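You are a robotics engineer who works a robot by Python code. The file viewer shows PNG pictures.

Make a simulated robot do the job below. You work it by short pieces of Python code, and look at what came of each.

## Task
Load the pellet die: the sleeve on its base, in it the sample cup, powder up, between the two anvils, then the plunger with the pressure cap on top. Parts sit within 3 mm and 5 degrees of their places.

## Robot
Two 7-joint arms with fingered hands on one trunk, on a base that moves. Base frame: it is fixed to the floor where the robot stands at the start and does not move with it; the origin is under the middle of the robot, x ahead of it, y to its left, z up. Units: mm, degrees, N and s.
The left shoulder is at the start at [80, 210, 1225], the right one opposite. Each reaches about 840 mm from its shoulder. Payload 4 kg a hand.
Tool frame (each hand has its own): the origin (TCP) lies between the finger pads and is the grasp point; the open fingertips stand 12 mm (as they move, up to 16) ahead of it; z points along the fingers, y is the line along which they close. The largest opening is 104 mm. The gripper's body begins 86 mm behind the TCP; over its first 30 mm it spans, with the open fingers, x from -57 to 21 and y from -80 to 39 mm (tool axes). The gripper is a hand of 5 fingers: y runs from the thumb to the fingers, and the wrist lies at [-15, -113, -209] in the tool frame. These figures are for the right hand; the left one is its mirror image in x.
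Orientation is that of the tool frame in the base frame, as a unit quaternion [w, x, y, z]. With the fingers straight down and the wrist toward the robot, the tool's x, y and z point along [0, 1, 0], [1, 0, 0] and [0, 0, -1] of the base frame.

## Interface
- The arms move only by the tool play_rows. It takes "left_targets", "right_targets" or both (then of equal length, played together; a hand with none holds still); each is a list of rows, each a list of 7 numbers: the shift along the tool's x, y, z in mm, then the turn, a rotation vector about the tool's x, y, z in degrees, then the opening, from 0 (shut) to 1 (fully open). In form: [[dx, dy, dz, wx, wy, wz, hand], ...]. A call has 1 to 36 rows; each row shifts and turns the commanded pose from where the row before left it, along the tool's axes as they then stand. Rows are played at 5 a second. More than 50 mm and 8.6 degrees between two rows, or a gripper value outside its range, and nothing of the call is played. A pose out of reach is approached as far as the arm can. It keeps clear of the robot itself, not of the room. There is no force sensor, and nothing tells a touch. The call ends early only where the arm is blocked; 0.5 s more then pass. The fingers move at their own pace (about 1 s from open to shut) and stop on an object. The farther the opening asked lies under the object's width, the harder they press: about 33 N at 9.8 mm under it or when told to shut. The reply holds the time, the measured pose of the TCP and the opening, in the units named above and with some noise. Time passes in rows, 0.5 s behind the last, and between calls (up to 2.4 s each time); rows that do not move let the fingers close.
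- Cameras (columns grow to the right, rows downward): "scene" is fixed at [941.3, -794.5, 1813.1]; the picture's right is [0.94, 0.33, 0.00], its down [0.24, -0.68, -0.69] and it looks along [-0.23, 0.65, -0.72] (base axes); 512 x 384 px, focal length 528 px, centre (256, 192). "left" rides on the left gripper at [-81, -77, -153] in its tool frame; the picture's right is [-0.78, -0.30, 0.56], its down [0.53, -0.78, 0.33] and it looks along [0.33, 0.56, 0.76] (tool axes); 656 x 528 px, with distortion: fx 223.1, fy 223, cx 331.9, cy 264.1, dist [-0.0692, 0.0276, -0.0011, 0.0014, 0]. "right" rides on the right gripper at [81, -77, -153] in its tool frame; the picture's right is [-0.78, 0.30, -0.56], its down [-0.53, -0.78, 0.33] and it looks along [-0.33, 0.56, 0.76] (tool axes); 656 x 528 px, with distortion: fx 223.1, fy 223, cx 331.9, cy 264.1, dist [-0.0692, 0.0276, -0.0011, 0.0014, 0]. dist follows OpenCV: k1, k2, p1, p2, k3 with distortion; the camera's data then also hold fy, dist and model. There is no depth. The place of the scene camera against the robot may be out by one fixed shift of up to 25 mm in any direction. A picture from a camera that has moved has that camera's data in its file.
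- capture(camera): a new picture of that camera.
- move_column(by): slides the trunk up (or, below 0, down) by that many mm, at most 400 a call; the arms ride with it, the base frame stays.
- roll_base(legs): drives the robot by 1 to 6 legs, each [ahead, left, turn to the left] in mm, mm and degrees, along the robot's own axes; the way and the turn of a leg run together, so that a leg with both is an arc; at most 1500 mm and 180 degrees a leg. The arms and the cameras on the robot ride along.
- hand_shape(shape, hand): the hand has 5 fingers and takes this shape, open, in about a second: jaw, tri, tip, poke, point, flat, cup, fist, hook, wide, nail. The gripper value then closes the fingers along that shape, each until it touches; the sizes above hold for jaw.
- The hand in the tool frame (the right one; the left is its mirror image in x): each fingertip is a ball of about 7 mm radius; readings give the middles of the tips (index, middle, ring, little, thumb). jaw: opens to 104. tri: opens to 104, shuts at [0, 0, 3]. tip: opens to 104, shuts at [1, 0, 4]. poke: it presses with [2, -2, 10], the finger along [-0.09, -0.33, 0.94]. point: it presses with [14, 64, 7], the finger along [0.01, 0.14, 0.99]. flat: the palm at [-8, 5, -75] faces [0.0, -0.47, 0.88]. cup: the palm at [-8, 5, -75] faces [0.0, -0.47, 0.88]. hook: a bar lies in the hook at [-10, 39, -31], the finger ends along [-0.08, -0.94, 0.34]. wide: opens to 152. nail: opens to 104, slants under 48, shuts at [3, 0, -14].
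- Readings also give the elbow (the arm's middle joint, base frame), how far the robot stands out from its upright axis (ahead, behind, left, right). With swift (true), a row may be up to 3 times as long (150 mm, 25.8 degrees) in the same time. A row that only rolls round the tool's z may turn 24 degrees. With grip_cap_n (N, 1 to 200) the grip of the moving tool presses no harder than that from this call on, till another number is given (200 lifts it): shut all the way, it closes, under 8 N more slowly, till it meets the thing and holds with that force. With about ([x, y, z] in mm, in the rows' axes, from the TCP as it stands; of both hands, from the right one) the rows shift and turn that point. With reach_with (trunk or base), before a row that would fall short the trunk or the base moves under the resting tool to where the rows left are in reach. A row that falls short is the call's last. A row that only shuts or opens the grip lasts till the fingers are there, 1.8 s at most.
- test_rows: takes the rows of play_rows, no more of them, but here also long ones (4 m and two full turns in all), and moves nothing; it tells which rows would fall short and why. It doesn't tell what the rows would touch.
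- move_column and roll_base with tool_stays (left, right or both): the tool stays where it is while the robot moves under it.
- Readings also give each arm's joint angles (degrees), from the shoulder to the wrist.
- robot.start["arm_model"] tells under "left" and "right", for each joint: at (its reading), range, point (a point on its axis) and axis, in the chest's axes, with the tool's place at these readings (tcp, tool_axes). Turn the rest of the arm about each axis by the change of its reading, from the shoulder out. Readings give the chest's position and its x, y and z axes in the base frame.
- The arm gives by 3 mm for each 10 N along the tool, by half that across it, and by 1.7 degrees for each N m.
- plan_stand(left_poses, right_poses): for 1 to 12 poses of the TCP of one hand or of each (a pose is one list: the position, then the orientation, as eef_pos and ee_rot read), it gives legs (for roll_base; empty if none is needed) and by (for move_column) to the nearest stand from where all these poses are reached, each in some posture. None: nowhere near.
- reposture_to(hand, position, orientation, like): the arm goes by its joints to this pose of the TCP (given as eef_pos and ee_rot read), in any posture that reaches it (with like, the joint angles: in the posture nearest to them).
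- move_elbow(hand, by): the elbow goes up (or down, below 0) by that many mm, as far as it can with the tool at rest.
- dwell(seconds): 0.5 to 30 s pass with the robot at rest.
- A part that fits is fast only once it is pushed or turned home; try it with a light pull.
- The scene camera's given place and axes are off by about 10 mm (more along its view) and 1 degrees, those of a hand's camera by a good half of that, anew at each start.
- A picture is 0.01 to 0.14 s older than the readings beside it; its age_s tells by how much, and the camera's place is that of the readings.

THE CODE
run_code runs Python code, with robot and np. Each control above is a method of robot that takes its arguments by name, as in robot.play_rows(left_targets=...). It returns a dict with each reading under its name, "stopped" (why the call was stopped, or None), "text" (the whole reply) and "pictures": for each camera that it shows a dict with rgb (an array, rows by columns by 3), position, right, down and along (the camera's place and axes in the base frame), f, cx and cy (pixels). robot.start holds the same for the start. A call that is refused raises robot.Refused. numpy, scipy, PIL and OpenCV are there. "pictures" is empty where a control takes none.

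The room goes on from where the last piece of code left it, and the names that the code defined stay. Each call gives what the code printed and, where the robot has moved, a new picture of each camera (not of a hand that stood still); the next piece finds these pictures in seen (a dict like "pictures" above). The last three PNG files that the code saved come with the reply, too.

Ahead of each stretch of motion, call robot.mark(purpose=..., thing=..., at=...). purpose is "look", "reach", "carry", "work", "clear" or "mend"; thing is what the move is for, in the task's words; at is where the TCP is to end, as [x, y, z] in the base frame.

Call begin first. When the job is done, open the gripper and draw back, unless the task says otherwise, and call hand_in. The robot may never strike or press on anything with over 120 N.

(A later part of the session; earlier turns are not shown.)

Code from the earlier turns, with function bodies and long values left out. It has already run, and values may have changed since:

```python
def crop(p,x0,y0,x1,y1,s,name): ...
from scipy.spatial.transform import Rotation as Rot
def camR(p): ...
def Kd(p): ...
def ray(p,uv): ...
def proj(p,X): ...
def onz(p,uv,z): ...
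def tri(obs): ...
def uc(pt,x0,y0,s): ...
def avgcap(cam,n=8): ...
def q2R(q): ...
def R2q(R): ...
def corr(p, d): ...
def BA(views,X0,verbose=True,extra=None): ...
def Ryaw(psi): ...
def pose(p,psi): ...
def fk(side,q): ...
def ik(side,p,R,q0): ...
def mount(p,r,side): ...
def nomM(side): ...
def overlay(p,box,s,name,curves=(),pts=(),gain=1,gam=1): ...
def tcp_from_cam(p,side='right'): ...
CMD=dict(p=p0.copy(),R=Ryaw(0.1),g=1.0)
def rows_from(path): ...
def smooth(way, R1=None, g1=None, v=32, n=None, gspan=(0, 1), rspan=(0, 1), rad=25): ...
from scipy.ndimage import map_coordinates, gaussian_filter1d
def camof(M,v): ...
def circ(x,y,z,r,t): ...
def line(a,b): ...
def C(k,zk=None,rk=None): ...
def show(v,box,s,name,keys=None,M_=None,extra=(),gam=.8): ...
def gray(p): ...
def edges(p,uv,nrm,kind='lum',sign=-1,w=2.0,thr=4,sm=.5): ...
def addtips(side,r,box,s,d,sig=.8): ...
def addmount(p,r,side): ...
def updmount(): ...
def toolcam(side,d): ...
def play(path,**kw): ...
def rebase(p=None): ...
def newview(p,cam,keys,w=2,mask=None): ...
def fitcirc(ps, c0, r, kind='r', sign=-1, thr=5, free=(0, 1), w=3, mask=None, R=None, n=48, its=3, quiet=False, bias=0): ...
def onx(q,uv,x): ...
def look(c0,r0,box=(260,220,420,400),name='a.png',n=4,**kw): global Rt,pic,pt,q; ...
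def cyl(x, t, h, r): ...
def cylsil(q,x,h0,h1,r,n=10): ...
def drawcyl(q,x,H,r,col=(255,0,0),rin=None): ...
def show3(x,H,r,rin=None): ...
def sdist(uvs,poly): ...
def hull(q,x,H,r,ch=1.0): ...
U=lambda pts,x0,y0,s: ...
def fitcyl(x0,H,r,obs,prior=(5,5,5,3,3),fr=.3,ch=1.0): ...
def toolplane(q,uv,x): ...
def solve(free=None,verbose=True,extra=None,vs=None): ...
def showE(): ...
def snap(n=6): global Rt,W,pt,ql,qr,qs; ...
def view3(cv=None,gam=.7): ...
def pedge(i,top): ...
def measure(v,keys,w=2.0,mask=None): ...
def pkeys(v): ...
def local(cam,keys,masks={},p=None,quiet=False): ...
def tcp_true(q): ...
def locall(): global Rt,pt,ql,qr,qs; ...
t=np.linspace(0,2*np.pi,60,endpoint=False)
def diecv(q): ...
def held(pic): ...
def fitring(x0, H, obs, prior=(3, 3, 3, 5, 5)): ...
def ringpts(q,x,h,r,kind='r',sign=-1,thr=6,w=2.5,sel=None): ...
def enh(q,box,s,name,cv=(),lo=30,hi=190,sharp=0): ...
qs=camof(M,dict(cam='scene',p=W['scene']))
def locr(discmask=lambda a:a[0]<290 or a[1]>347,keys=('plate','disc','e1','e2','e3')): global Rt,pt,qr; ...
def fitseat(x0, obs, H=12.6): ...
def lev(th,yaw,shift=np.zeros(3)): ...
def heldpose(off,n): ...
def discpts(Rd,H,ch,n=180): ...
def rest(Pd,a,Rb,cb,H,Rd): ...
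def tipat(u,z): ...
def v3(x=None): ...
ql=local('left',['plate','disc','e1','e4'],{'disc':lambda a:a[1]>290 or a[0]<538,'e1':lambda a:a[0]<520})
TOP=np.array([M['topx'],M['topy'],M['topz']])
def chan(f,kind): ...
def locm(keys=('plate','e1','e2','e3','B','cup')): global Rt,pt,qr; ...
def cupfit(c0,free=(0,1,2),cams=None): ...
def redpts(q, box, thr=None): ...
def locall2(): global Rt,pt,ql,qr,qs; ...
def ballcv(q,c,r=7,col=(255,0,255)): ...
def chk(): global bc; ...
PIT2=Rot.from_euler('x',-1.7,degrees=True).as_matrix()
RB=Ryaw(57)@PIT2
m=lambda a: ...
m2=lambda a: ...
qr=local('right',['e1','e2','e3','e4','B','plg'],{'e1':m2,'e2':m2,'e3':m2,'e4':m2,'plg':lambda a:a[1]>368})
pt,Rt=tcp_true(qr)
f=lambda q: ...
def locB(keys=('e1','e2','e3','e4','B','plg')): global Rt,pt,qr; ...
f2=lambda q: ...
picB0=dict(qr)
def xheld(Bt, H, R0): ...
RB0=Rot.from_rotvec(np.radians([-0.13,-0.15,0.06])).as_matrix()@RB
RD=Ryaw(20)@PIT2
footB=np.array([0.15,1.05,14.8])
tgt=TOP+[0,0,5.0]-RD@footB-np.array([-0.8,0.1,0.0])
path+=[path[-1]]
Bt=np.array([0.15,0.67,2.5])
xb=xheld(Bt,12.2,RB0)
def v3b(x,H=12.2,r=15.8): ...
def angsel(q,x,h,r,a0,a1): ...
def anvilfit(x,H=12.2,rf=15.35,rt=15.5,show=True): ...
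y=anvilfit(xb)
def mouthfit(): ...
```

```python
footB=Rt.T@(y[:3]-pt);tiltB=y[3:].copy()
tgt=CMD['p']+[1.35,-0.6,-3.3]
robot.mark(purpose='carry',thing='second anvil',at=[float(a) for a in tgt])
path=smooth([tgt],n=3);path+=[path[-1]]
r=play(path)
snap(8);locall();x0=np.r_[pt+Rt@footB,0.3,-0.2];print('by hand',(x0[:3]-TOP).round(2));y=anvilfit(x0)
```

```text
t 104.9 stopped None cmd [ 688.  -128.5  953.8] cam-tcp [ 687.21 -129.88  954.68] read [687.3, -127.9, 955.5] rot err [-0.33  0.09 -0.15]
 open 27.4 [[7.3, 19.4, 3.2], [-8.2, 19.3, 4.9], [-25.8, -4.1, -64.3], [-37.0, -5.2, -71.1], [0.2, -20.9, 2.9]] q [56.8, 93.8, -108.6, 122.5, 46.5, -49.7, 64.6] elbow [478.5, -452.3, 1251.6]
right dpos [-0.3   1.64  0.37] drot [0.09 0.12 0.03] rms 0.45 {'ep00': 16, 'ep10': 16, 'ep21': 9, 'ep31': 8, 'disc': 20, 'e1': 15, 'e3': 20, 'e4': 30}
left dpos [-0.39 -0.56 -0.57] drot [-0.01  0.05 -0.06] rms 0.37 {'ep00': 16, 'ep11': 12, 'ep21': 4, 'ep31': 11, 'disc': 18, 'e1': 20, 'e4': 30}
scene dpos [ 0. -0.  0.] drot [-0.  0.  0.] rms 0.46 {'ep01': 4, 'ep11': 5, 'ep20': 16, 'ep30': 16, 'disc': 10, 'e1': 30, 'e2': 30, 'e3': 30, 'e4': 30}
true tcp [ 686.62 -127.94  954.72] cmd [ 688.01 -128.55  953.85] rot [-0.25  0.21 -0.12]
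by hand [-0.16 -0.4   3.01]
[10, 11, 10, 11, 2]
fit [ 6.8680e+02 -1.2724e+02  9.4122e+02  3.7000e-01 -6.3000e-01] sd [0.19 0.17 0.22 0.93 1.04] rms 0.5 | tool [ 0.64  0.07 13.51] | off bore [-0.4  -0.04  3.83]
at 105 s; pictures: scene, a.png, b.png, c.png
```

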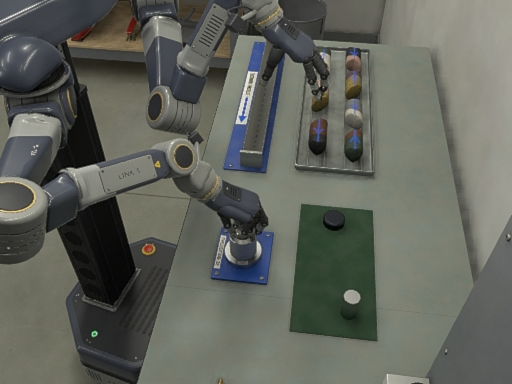

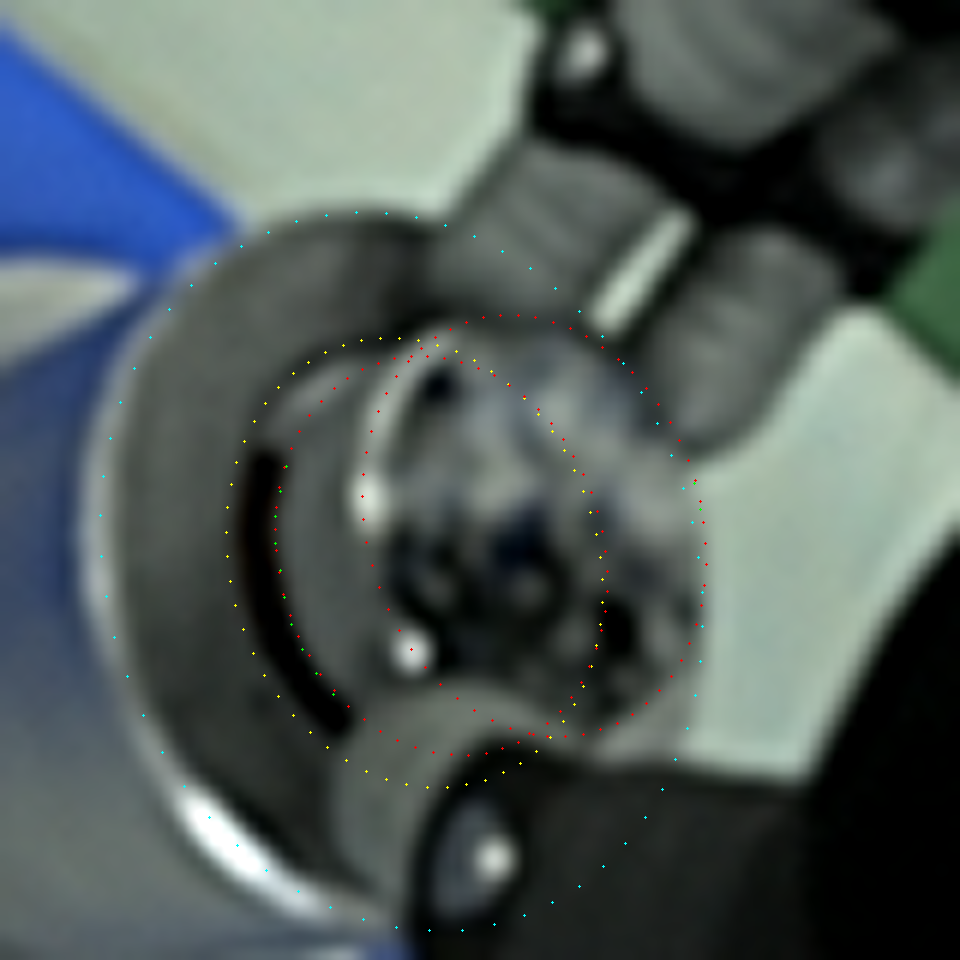

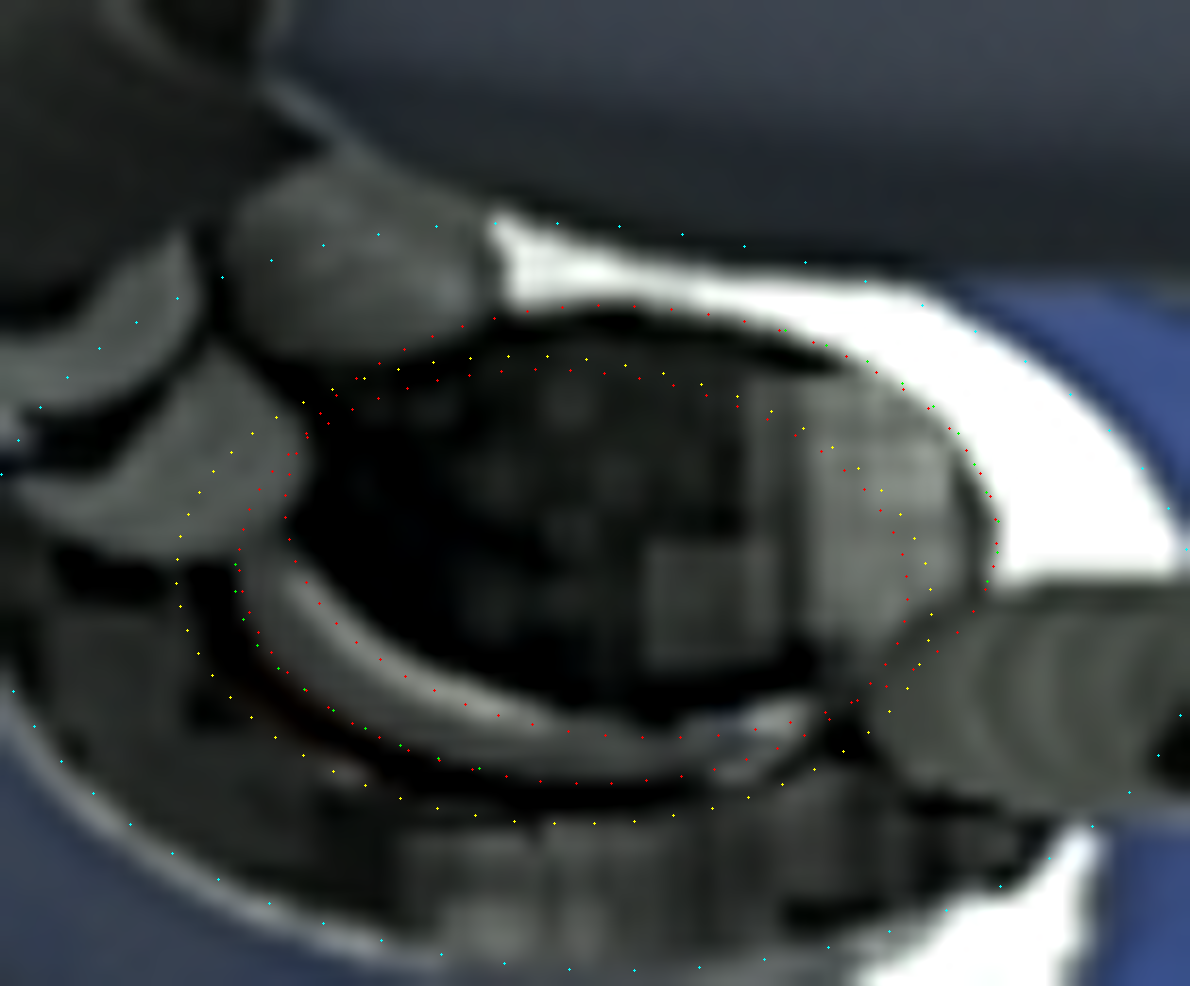

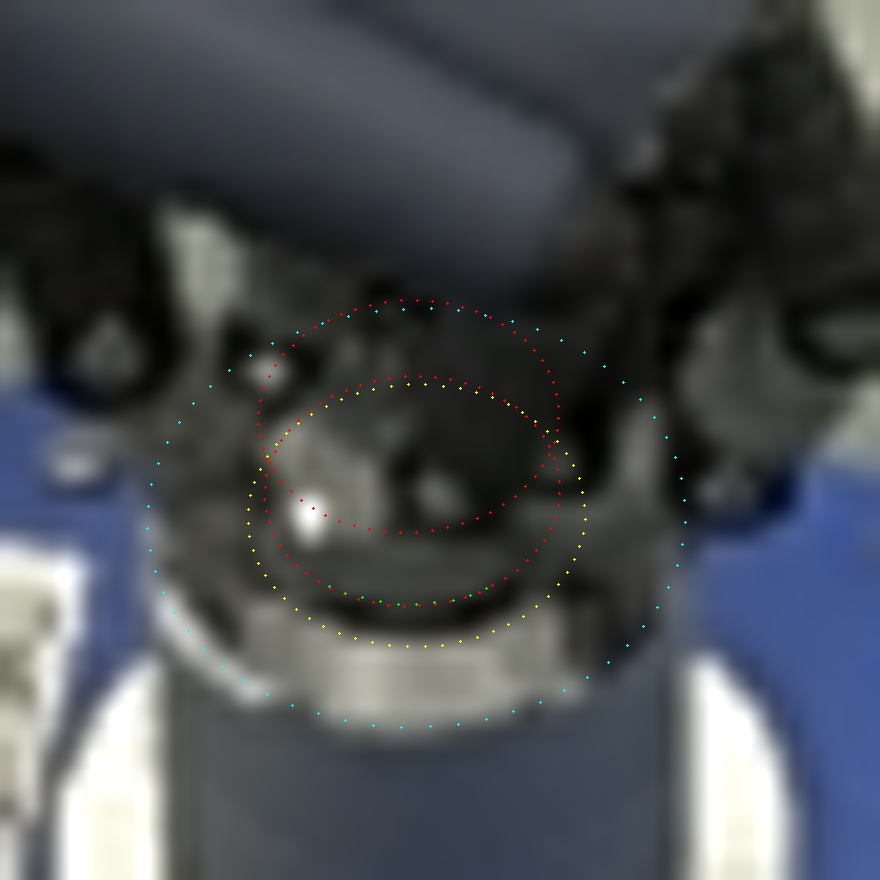

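```python
footB=np.array([0.4,0.15,14.1])
tgt=CMD['p']+[0.1,0.0,-4.2]
robot.mark(purpose='carry',thing='second anvil',at=[float(a) for a in tgt])
path=smooth([tgt],n=4);path+=[path[-1]]
r=play(path)
snap(8);locall();x0=np.r_[pt+Rt@footB,0.3,-0.4];print('by hand',(x0[:3]-TOP).round(2));v3b(x0,r=15.5)
```

```text
t 106.0 stopped None cmd [ 688.1 -128.5  949.6] cam-tcp [ 686.04 -128.97  951.42] read [686.8, -128.7, 950.9] rot err [-0.28  0.09 -0.12]
 open 27.4 [[7.3, 19.4, 3.2], [-8.2, 19.3, 4.9], [-25.8, -4.1, -64.3], [-37.0, -5.2, -71.1], [0.2, -20.9, 2.9]] q [56.8, 93.1, -109.2, 122.2, 45.7, -49.6, 64.6] elbow [477.4, -450.2, 1246.9]
right dpos [ 1.02  0.56 -0.06] drot [ 0.04  0.12 -0.01] rms 0.42 {'ep00': 16, 'ep10': 16, 'ep21': 8, 'ep31': 7, 'disc': 20, 'e1': 15, 'e3': 20, 'e4': 30}
left dpos [-0.32 -0.33 -0.55] drot [-0.04  0.06 -0.06] rms 0.35 {'ep00': 16, 'ep11': 12, 'ep31': 11, 'disc': 18, 'e1': 20, 'e4': 30}
scene dpos [ 0. -0.  0.] drot [-0.  0.  0.] rms 0.46 {'ep01': 3, 'ep11': 5, 'ep20': 16, 'ep30': 16, 'disc': 9, 'e1': 30, 'e2': 30, 'e3': 30, 'e4': 30}
true tcp [ 686.74 -128.31  951.07] cmd [ 688.11 -128.55  949.65] rot [-0.24  0.21 -0.13]
by hand [-0.12 -0.6  -0.41]
at 106 s; pictures: scene, right, a.png, b.png, c.png
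```

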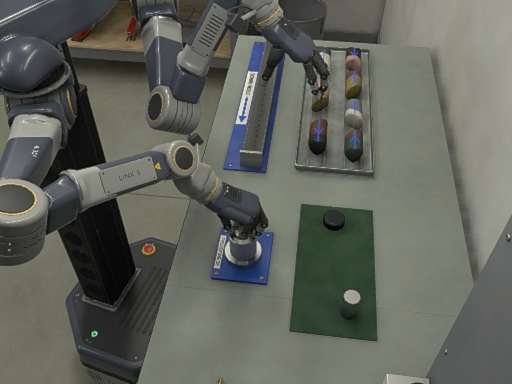

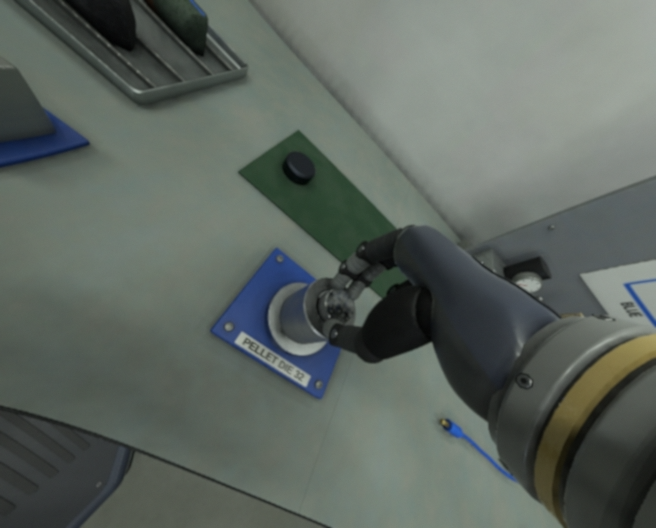

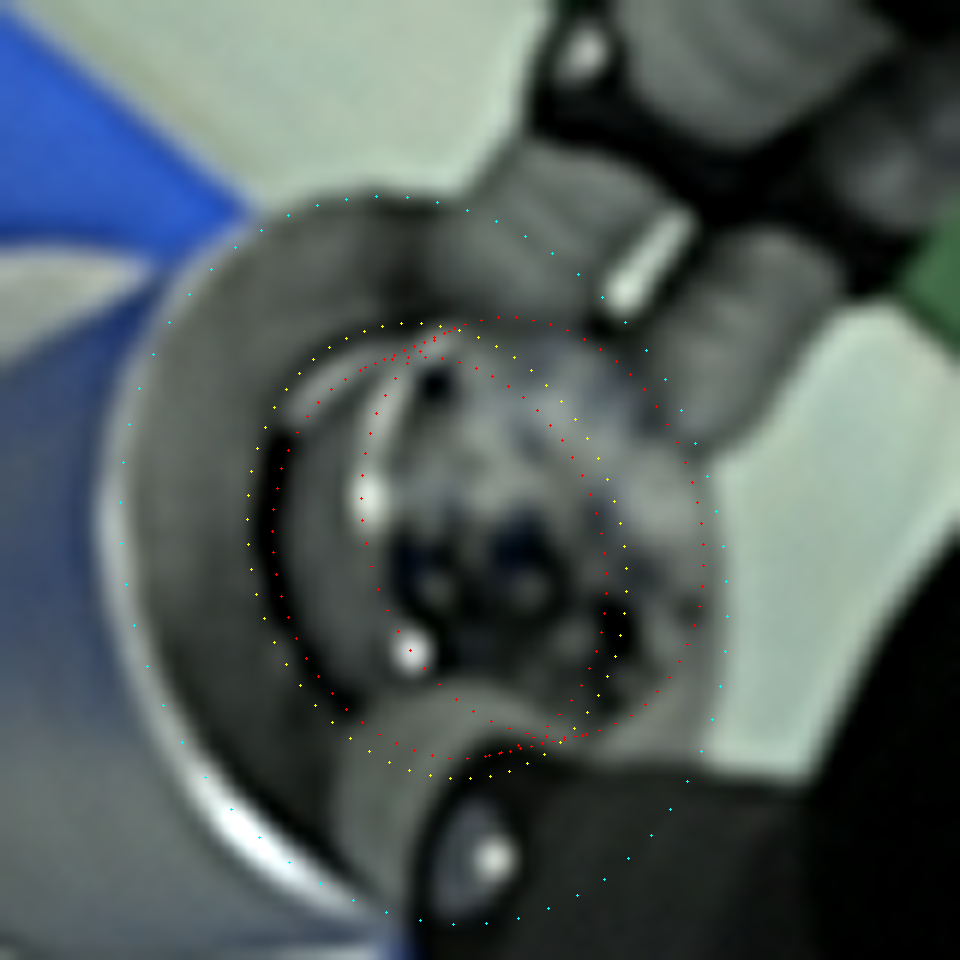

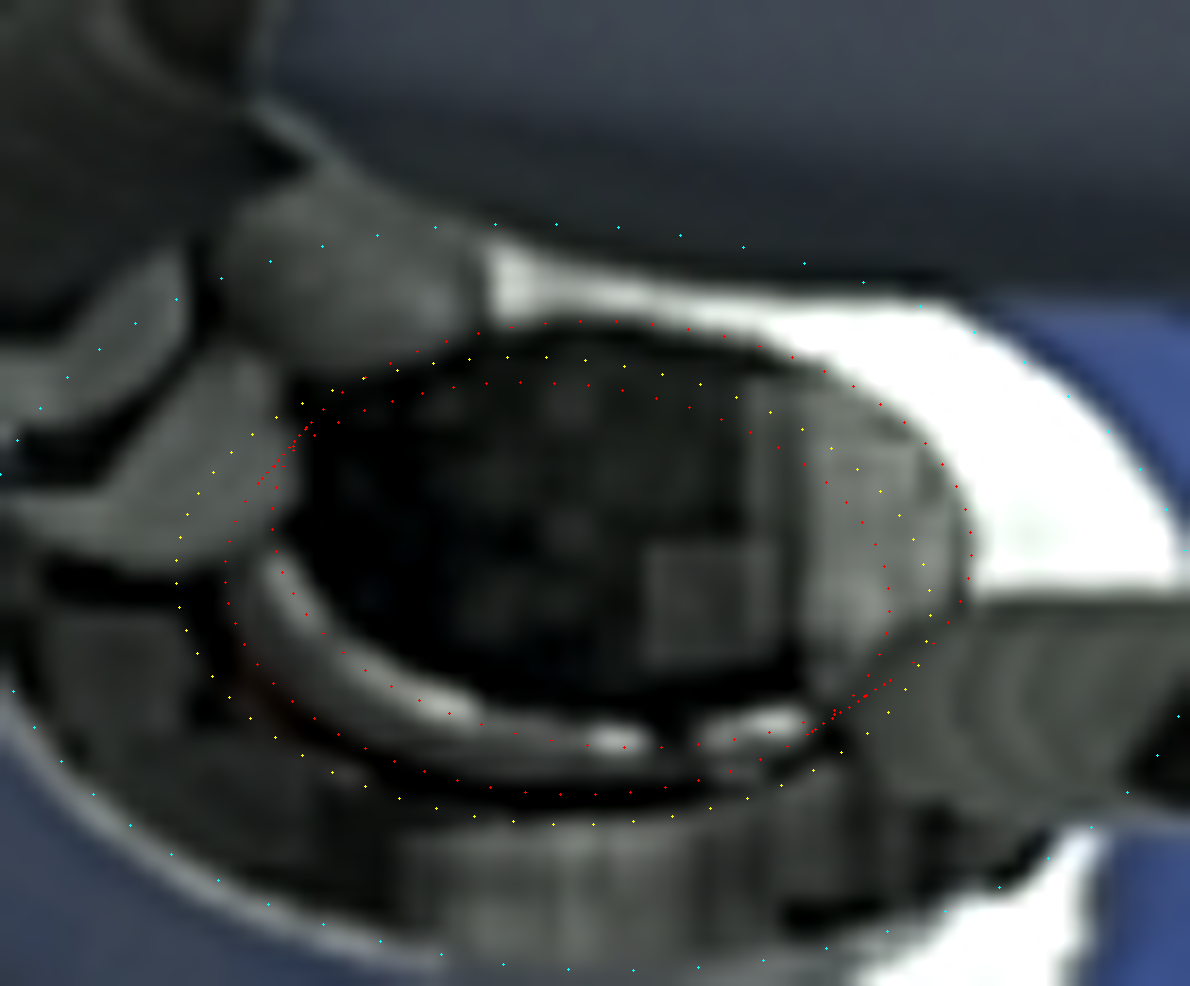

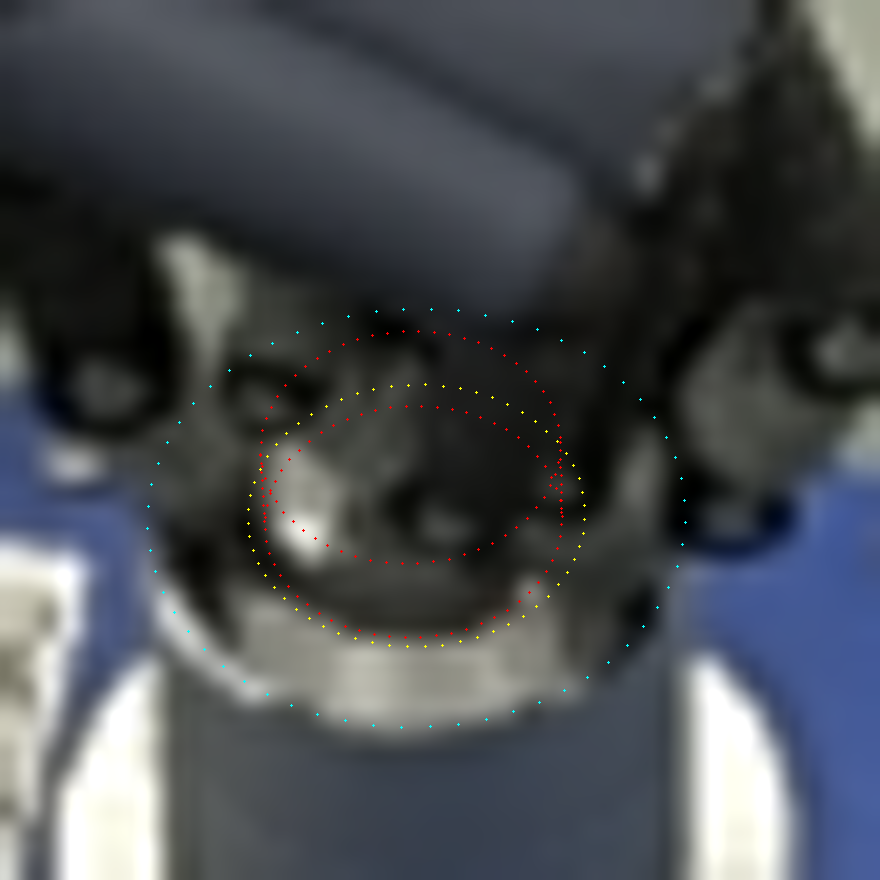

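```python
tgt=CMD['p']+[0.05,0.35,-2.0]
robot.mark(purpose='carry',thing='second anvil',at=[float(a) for a in tgt])
path=smooth([tgt],n=3);path+=[path[-1]]
r=play(path)
snap(8);locall();x0=np.r_[pt+Rt@footB,0.3,-0.4];print('by hand',(x0[:3]-TOP).round(2));v3b(x0,r=15.5)
```

```text
t 106.9 stopped None cmd [ 688.2 -128.2  947.6] cam-tcp [ 686.16 -127.58  948.44] read [686.8, -126.9, 949.9] rot err [-0.26  0.07 -0.04]
 open 26.8 [[9.1, 20.8, 3.7], [-8.6, 20.0, 4.0], [-25.8, -4.1, -64.3], [-37.0, -5.2, -71.1], [-1.4, -20.2, 1.5]] q [56.6, 92.8, -109.3, 122.1, 45.4, -49.7, 64.7] elbow [477.8, -451.0, 1246.9]
right dpos [0.86 0.38 1.77] drot [ 0.03  0.12 -0.06] rms 0.46 {'ep00': 16, 'ep10': 16, 'ep21': 8, 'ep31': 8, 'disc': 19, 'e1': 15, 'e3': 20, 'e4': 30}
left dpos [-0.35 -0.34 -0.48] drot [-0.03  0.05 -0.07] rms 0.44 {'ep00': 16, 'ep11': 12, 'ep31': 11, 'disc': 18, 'e1': 20, 'e4': 30}
scene dpos [ 0. -0.  0.] drot [-0.  0.  0.] rms 0.47 {'ep01': 3, 'ep11': 5, 'ep20': 16, 'ep30': 16, 'disc': 9, 'e1': 30, 'e2': 30, 'e3': 30, 'e4': 30}
true tcp [ 686.64 -127.24  949.93] cmd [ 688.16 -128.2   947.65] rot [-0.23  0.2  -0.11]
by hand [-0.21  0.47 -1.55]
at 107 s; pictures: scene, a.png, b.png, c.png
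```

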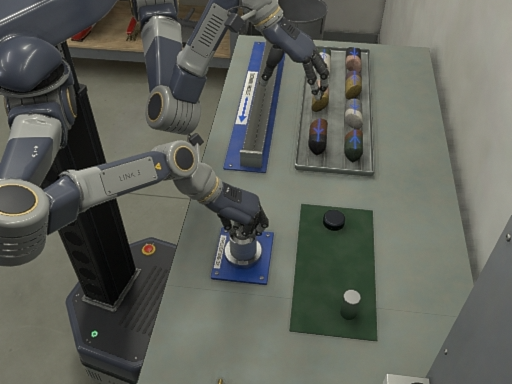

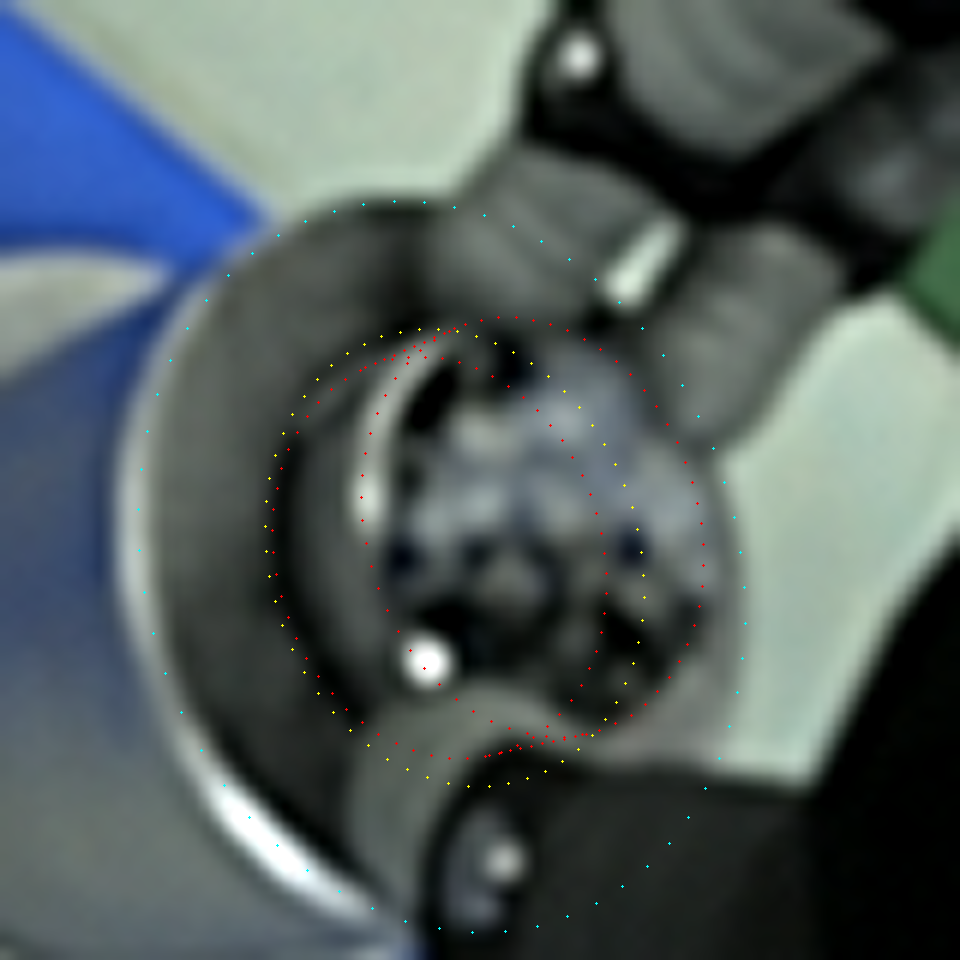

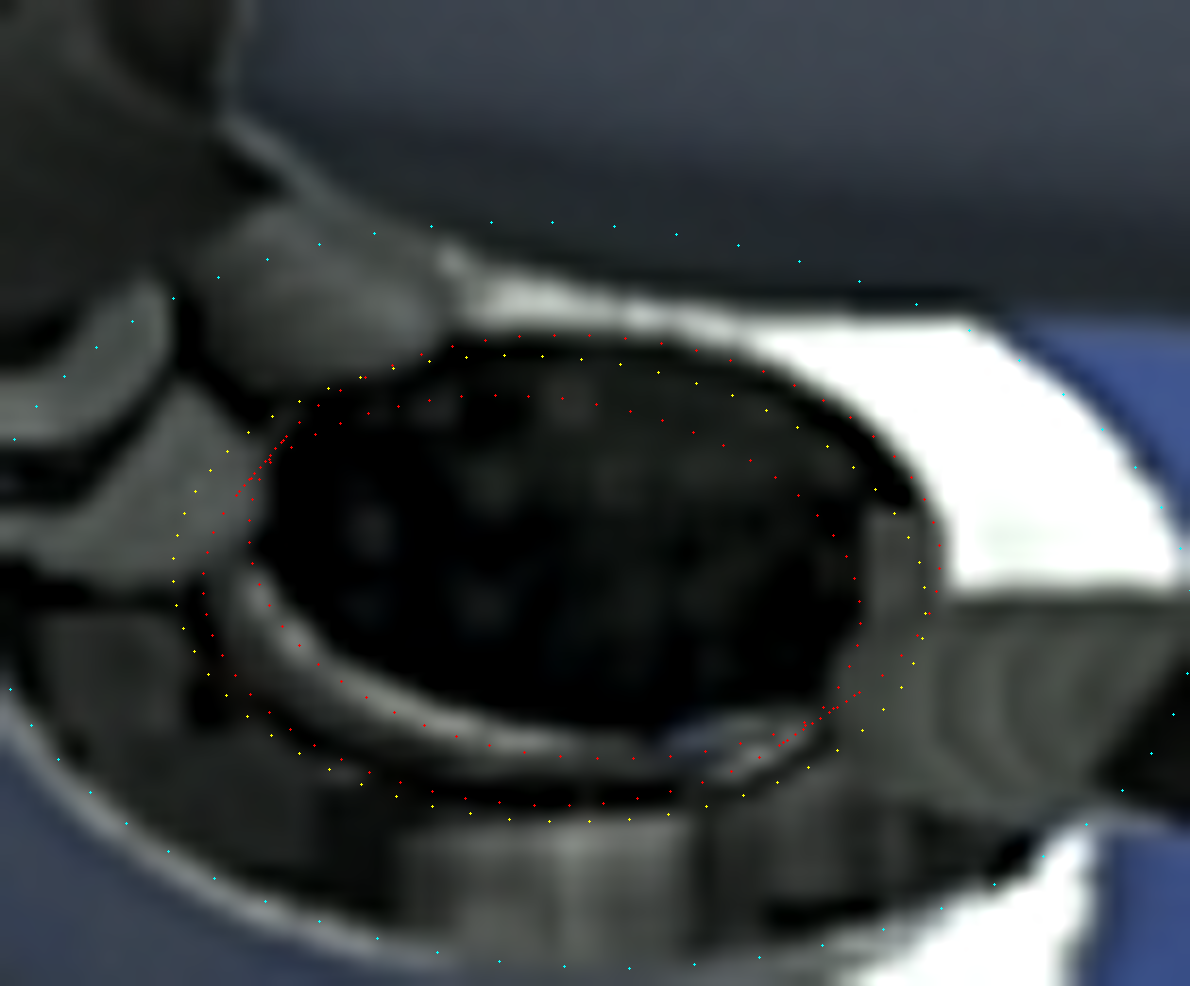

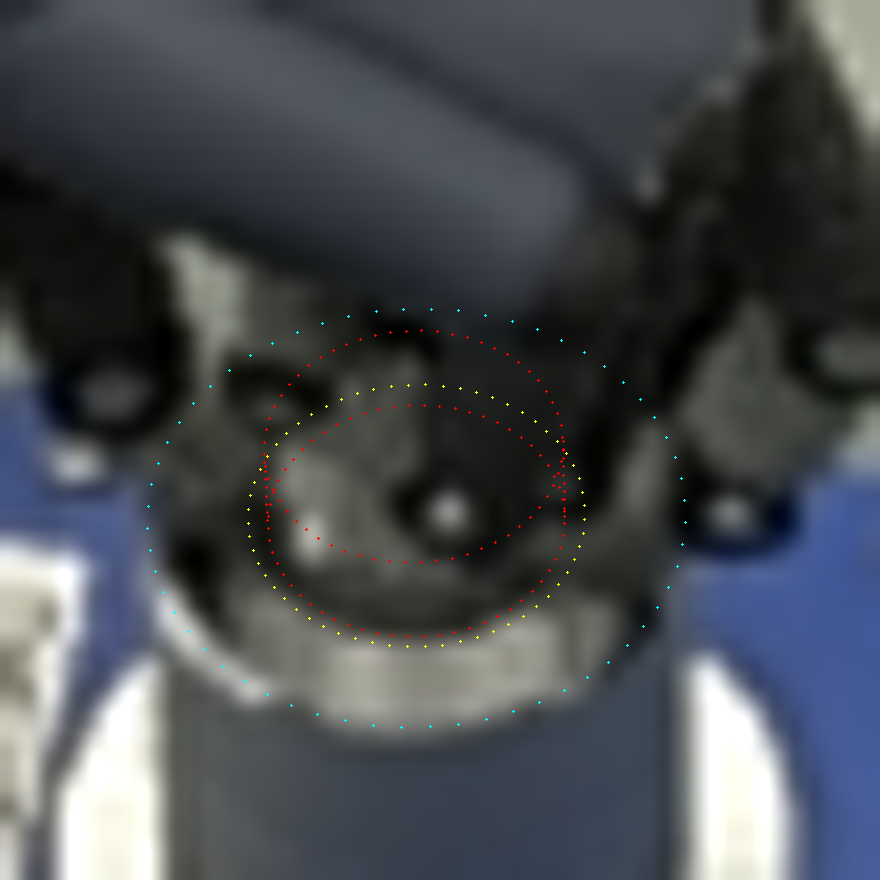

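```python
print(seen.keys())
def ridge(q,x,h,r,a0,a1,w=2.0,thr=6):
    tt=np.radians(np.arange(a0,a1+1,7.5));uv=proj(q,cyl(x,tt,h,r));tg=proj(q,cyl(x,tt+1e-3,h,r))-uv;nn=np.c_[tg[:,1],-tg[:,0]];nn/=np.linalg.norm(nn,axis=1)[:,None]
    im=q['f32'].mean(2);s=np.arange(-w-1.5,w+1.51,.05);out=[]
    for a,n in zip(uv,nn):
        pr=map_coordinates(im,[a[1]+s*n[1],a[0]+s*n[0]],order=3);m=np.abs(s)<=w;j=np.where(m)[0][pr[m].argmax()]
        if abs(s[j])<w-.1 and pr[j]-max(pr[max(j-30,0)],pr[min(j+30,len(s)-1)])>thr: out.append(a+n*s[j])
    return np.array(out)
def anviltop(x,H=12.2,prior=(2,2,1.0,5.0,5.0)):
    obs=[]
    for q,(a0,a1) in((qr,(70,190)),(ql,(40,160))):
        p=ridge(q,x,H-.3,15.4,a0,a1);obs.append((q,p,15.4,H-.3,.3))
    p=ringpts(ql,x,H,15.5,'lum',1,15,2.0,angsel(ql,x,H,15.5,205,330));obs.append((ql,p,15.5,H,.3))
    p=ringpts(qr,x,H,15.5,'lum',1,5,2.0,angsel(qr,x,H,15.5,-115,-50))
    if len(p):obs.append((qr,p,15.5,H,.5))
    print([len(o[1]) for o in obs]);y=fitring(x,H,obs,prior=prior)
    print('top centre',(cyl(y,np.array([0.]),H,0)[0]-TOP).round(2))
    f=lambda q:diecv(q)+[(proj(q,cyl(y,t,0,15.5)),(255,0,0)),(proj(q,cyl(y,t,H,15.5)),(255,0,0))]+[(o[1],(0,255,0)) for o in obs if o[0] is q]
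    enh(qr,(305,275,365,335),16,'a.png',f(qr),lo=10,hi=130,sharp=1.2);enh(ql,(552,240,614,288),19,'b.png',f(ql),lo=10,hi=140,sharp=.5)
    return y
y=anviltop(x0)
if 'right' in seen:
    pp=dict(qr);pp['rgb']=seen['right']['rgb'];pp['f32']=seen['right']['rgb'].astype(np.float32);enh(pp,(305,275,365,335),16,'c.png',(),lo=10,hi=130,sharp=1.2)
```

```text
dict_keys(['scene', 'right', 'left'])
[12, 14, 14, 8]
fit [ 686.87 -127.61  935.4    -1.41    2.57] sd [0.29 0.29 0.47 0.77 1.34] rms 0.84 | tool [-0.38 -0.27 14.53] | off bore [-0.33 -0.41 -1.99]
top centre [ 0.21 -0.11 10.2 ]
at 107 s; pictures: a.png, b.png, c.png
```

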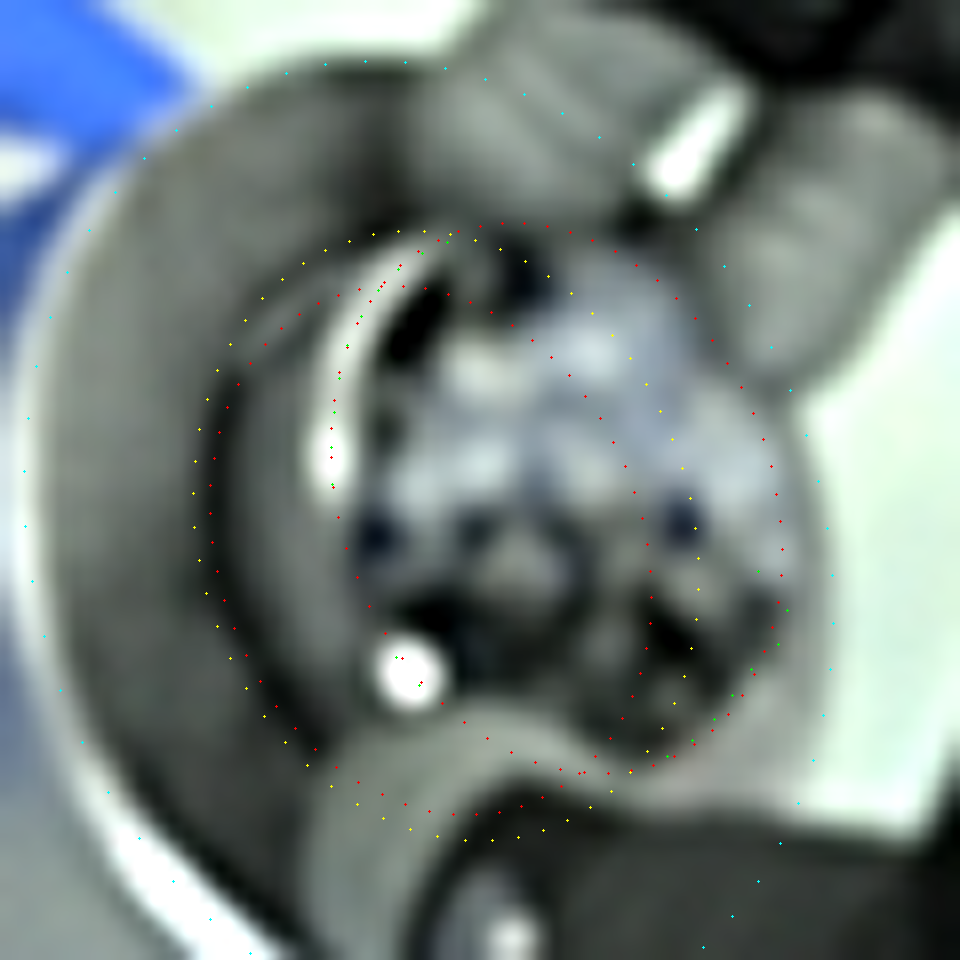

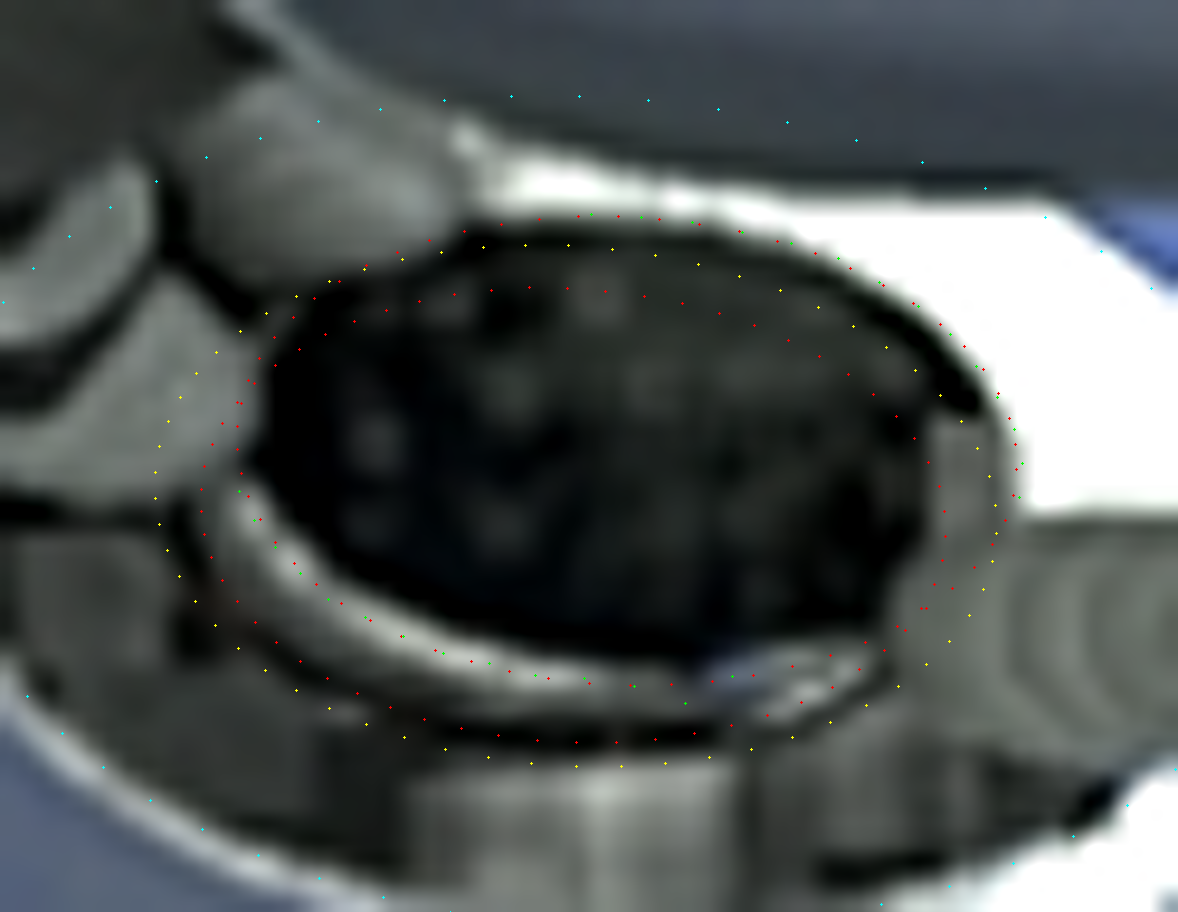

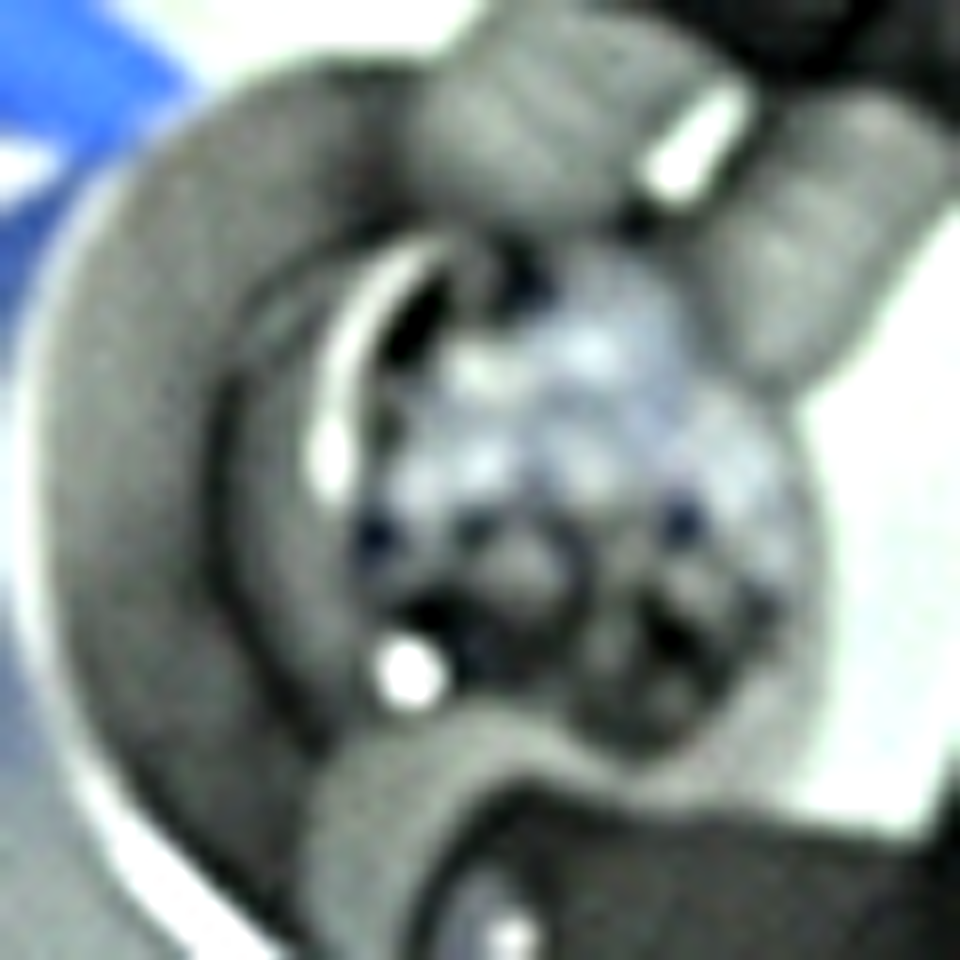

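```python
picB1=dict(qr);picB1l=dict(ql);yB1=y.copy()
tgt=CMD['p']+[0.55,0.0,-1.1]
robot.mark(purpose='carry',thing='second anvil',at=[float(a) for a in tgt])
path=smooth([tgt],n=2);path+=[path[-1]]
r=play(path)
snap(8);locall();x0=np.r_[pt+Rt@footB,0.3,-0.4];print('by hand',(x0[:3]-TOP).round(2));y=anviltop(x0)
```

```text
t 107.6 stopped None cmd [ 688.7 -128.2  946.5] cam-tcp [ 685.99 -127.28  948.22] read [686.6, -126.6, 949.8] rot err [-0.28  0.15 -0.02]
 open 27.1 [[9.1, 20.8, 3.7], [-8.6, 20.0, 4.0], [-25.8, -4.1, -64.3], [-37.0, -5.2, -71.1], [-1.4, -20.2, 1.5]] q [56.5, 92.8, -109.3, 122.0, 45.5, -49.7, 64.6] elbow [477.8, -451.0, 1246.9]
right dpos [0.92 0.3  1.79] drot [ 0.04  0.14 -0.05] rms 0.46 {'ep00': 16, 'ep10': 16, 'ep21': 8, 'ep31': 8, 'disc': 19, 'e1': 14, 'e3': 20, 'e4': 30}
left dpos [-0.3  -0.27 -0.36] drot [-0.03  0.06 -0.07] rms 0.42 {'ep00': 16, 'ep11': 12, 'ep31': 11, 'disc': 17, 'e1': 20, 'e4': 30}
scene dpos [ 0. -0.  0.] drot [-0.  0.  0.] rms 0.46 {'ep01': 3, 'ep11': 5, 'ep20': 16, 'ep30': 16, 'disc': 10, 'e1': 30, 'e2': 30, 'e3': 30, 'e4': 30}
true tcp [ 686.5  -126.96  949.69] cmd [ 688.71 -128.2   946.55] rot [-0.24  0.29 -0.07]
by hand [-0.37  0.75 -1.79]
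[12, 14, 14, 7]
fit [ 686.66 -127.57  935.2    -1.79    2.86] sd [0.29 0.31 0.5  0.8  1.41] rms 0.67 | tool [-0.59 -0.4  14.48] | off bore [-0.54 -0.37 -2.18]
top centre [ 0.06  0.01 10.  ]
at 108 s; pictures: scene, a.png, b.png
```

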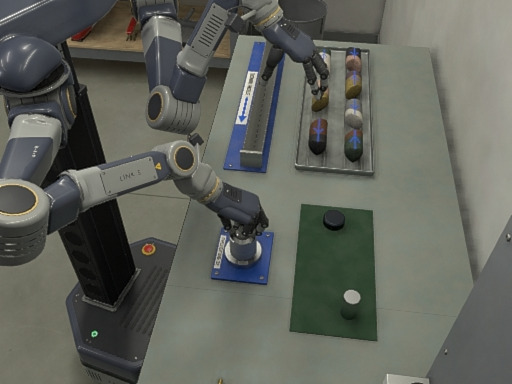

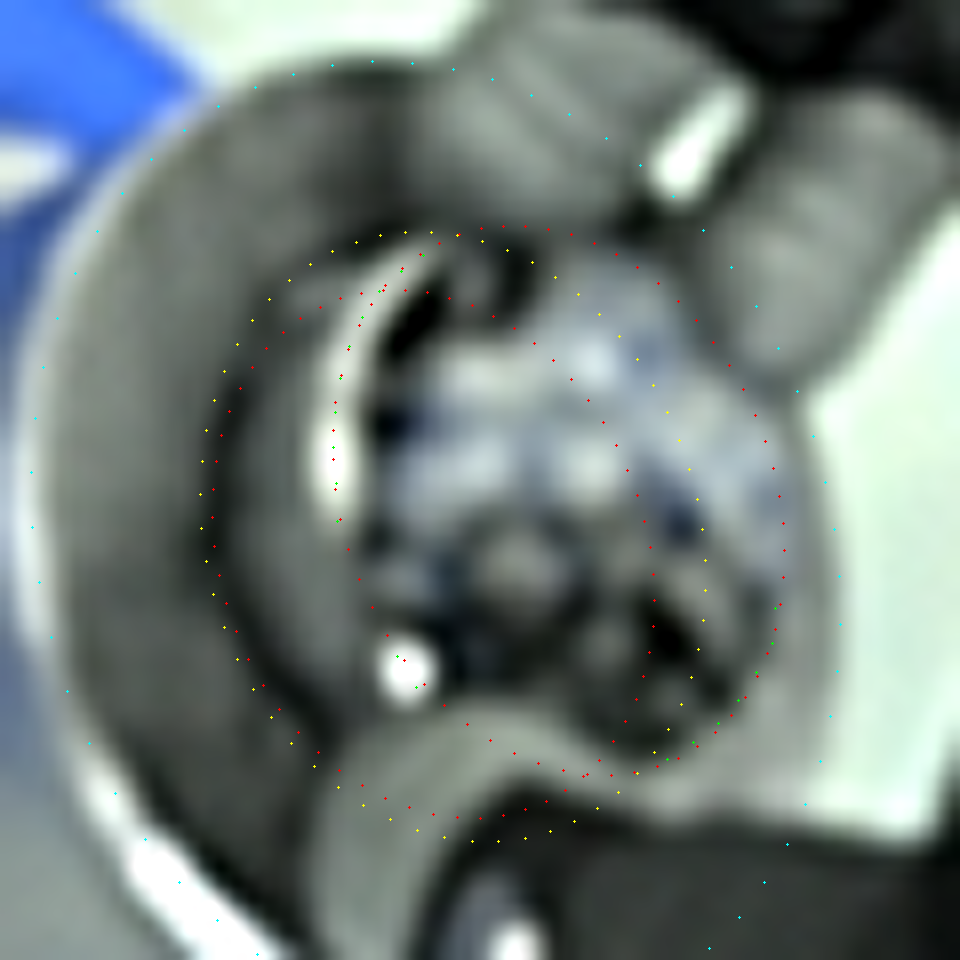

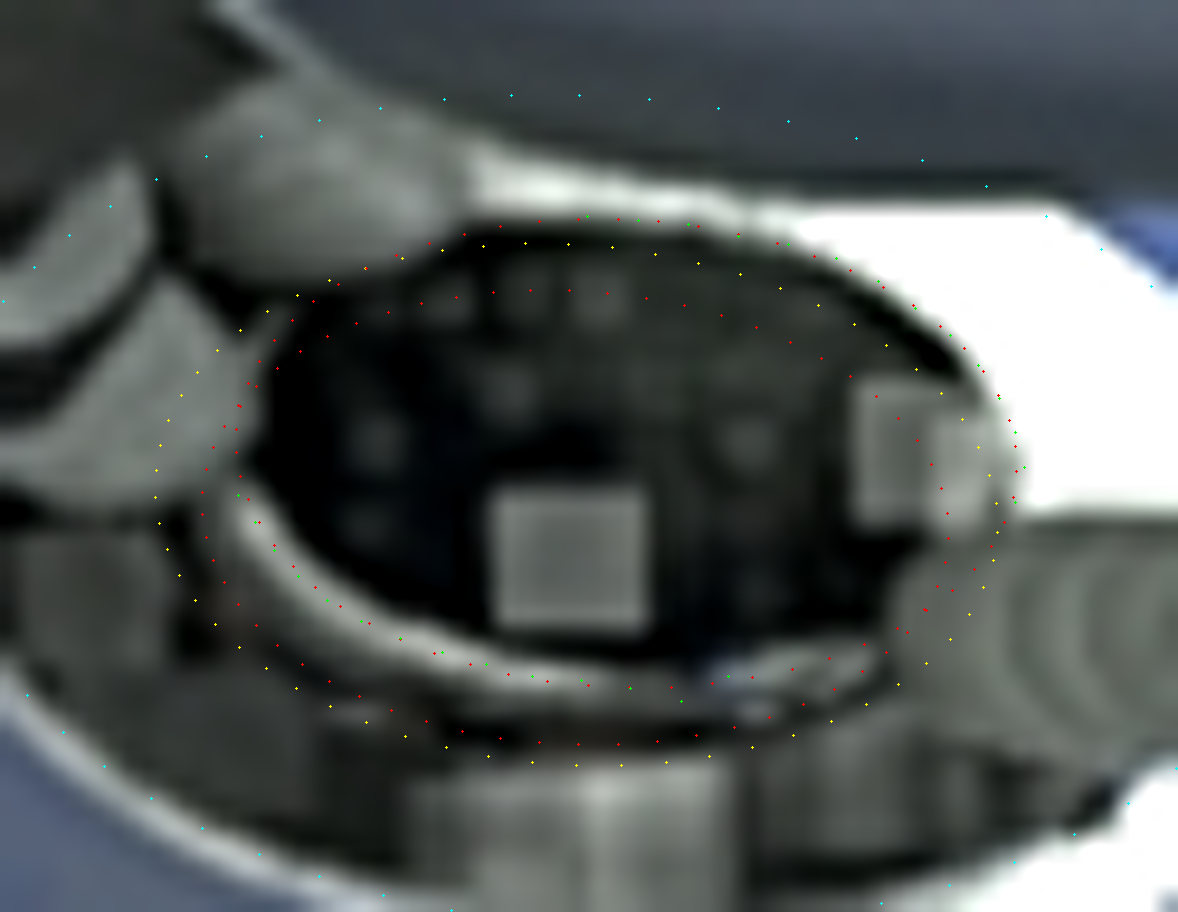

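```python
tgt=np.array([688.3,-128.15,949.5])
robot.mark(purpose='carry',thing='second anvil',at=[float(a) for a in tgt])
path=smooth([tgt],n=3);path+=[path[-1]]
r=play(path)
snap(8);locall();x0=np.r_[pt+Rt@footB,0.3,-0.4];print('by hand',(x0[:3]-TOP).round(2));y=anviltop(x0)
```

```text
t 108.7 stopped None cmd [ 688.3 -128.2  949.5] cam-tcp [ 686.23 -127.7   948.58] read [686.8, -127.0, 950.1] rot err [-0.3   0.12 -0.06]
 open 26.7 [[9.1, 20.8, 3.7], [-8.6, 20.0, 4.0], [-25.8, -4.1, -64.3], [-37.0, -5.2, -71.1], [-1.2, -21.4, 3.2]] q [56.7, 92.9, -109.2, 122.1, 45.5, -49.8, 64.6] elbow [481.9, -451.7, 1249.4]
right dpos [0.82 0.33 1.75] drot [ 0.02  0.13 -0.05] rms 0.46 {'ep00': 16, 'ep10': 16, 'ep21': 8, 'ep31': 8, 'disc': 20, 'e1': 15, 'e3': 20, 'e4': 30}
left dpos [-0.32 -0.32 -0.61] drot [-0.04  0.06 -0.05] rms 0.35 {'ep00': 16, 'ep11': 12, 'ep31': 11, 'disc': 18, 'e1': 20, 'e4': 30}
scene dpos [ 0. -0.  0.] drot [-0.  0.  0.] rms 0.46 {'ep01': 3, 'ep11': 5, 'ep20': 16, 'ep30': 16, 'disc': 9, 'e1': 30, 'e2': 30, 'e3': 30, 'e4': 30}
true tcp [ 686.67 -127.41  950.05] cmd [ 688.3  -128.15  949.5 ] rot [-0.27  0.25 -0.11]
by hand [-0.2   0.29 -1.43]
[11, 13, 14, 7]
fit [ 687.04 -127.48  935.97   -1.44    1.47] sd [0.27 0.32 0.51 0.86 1.51] rms 0.74 | tool [-0.15 -0.02 14.09] | off bore [-0.17 -0.28 -1.42]
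top centre [ 0.14  0.02 10.78]
at 109 s; pictures: scene, a.png, b.png
```

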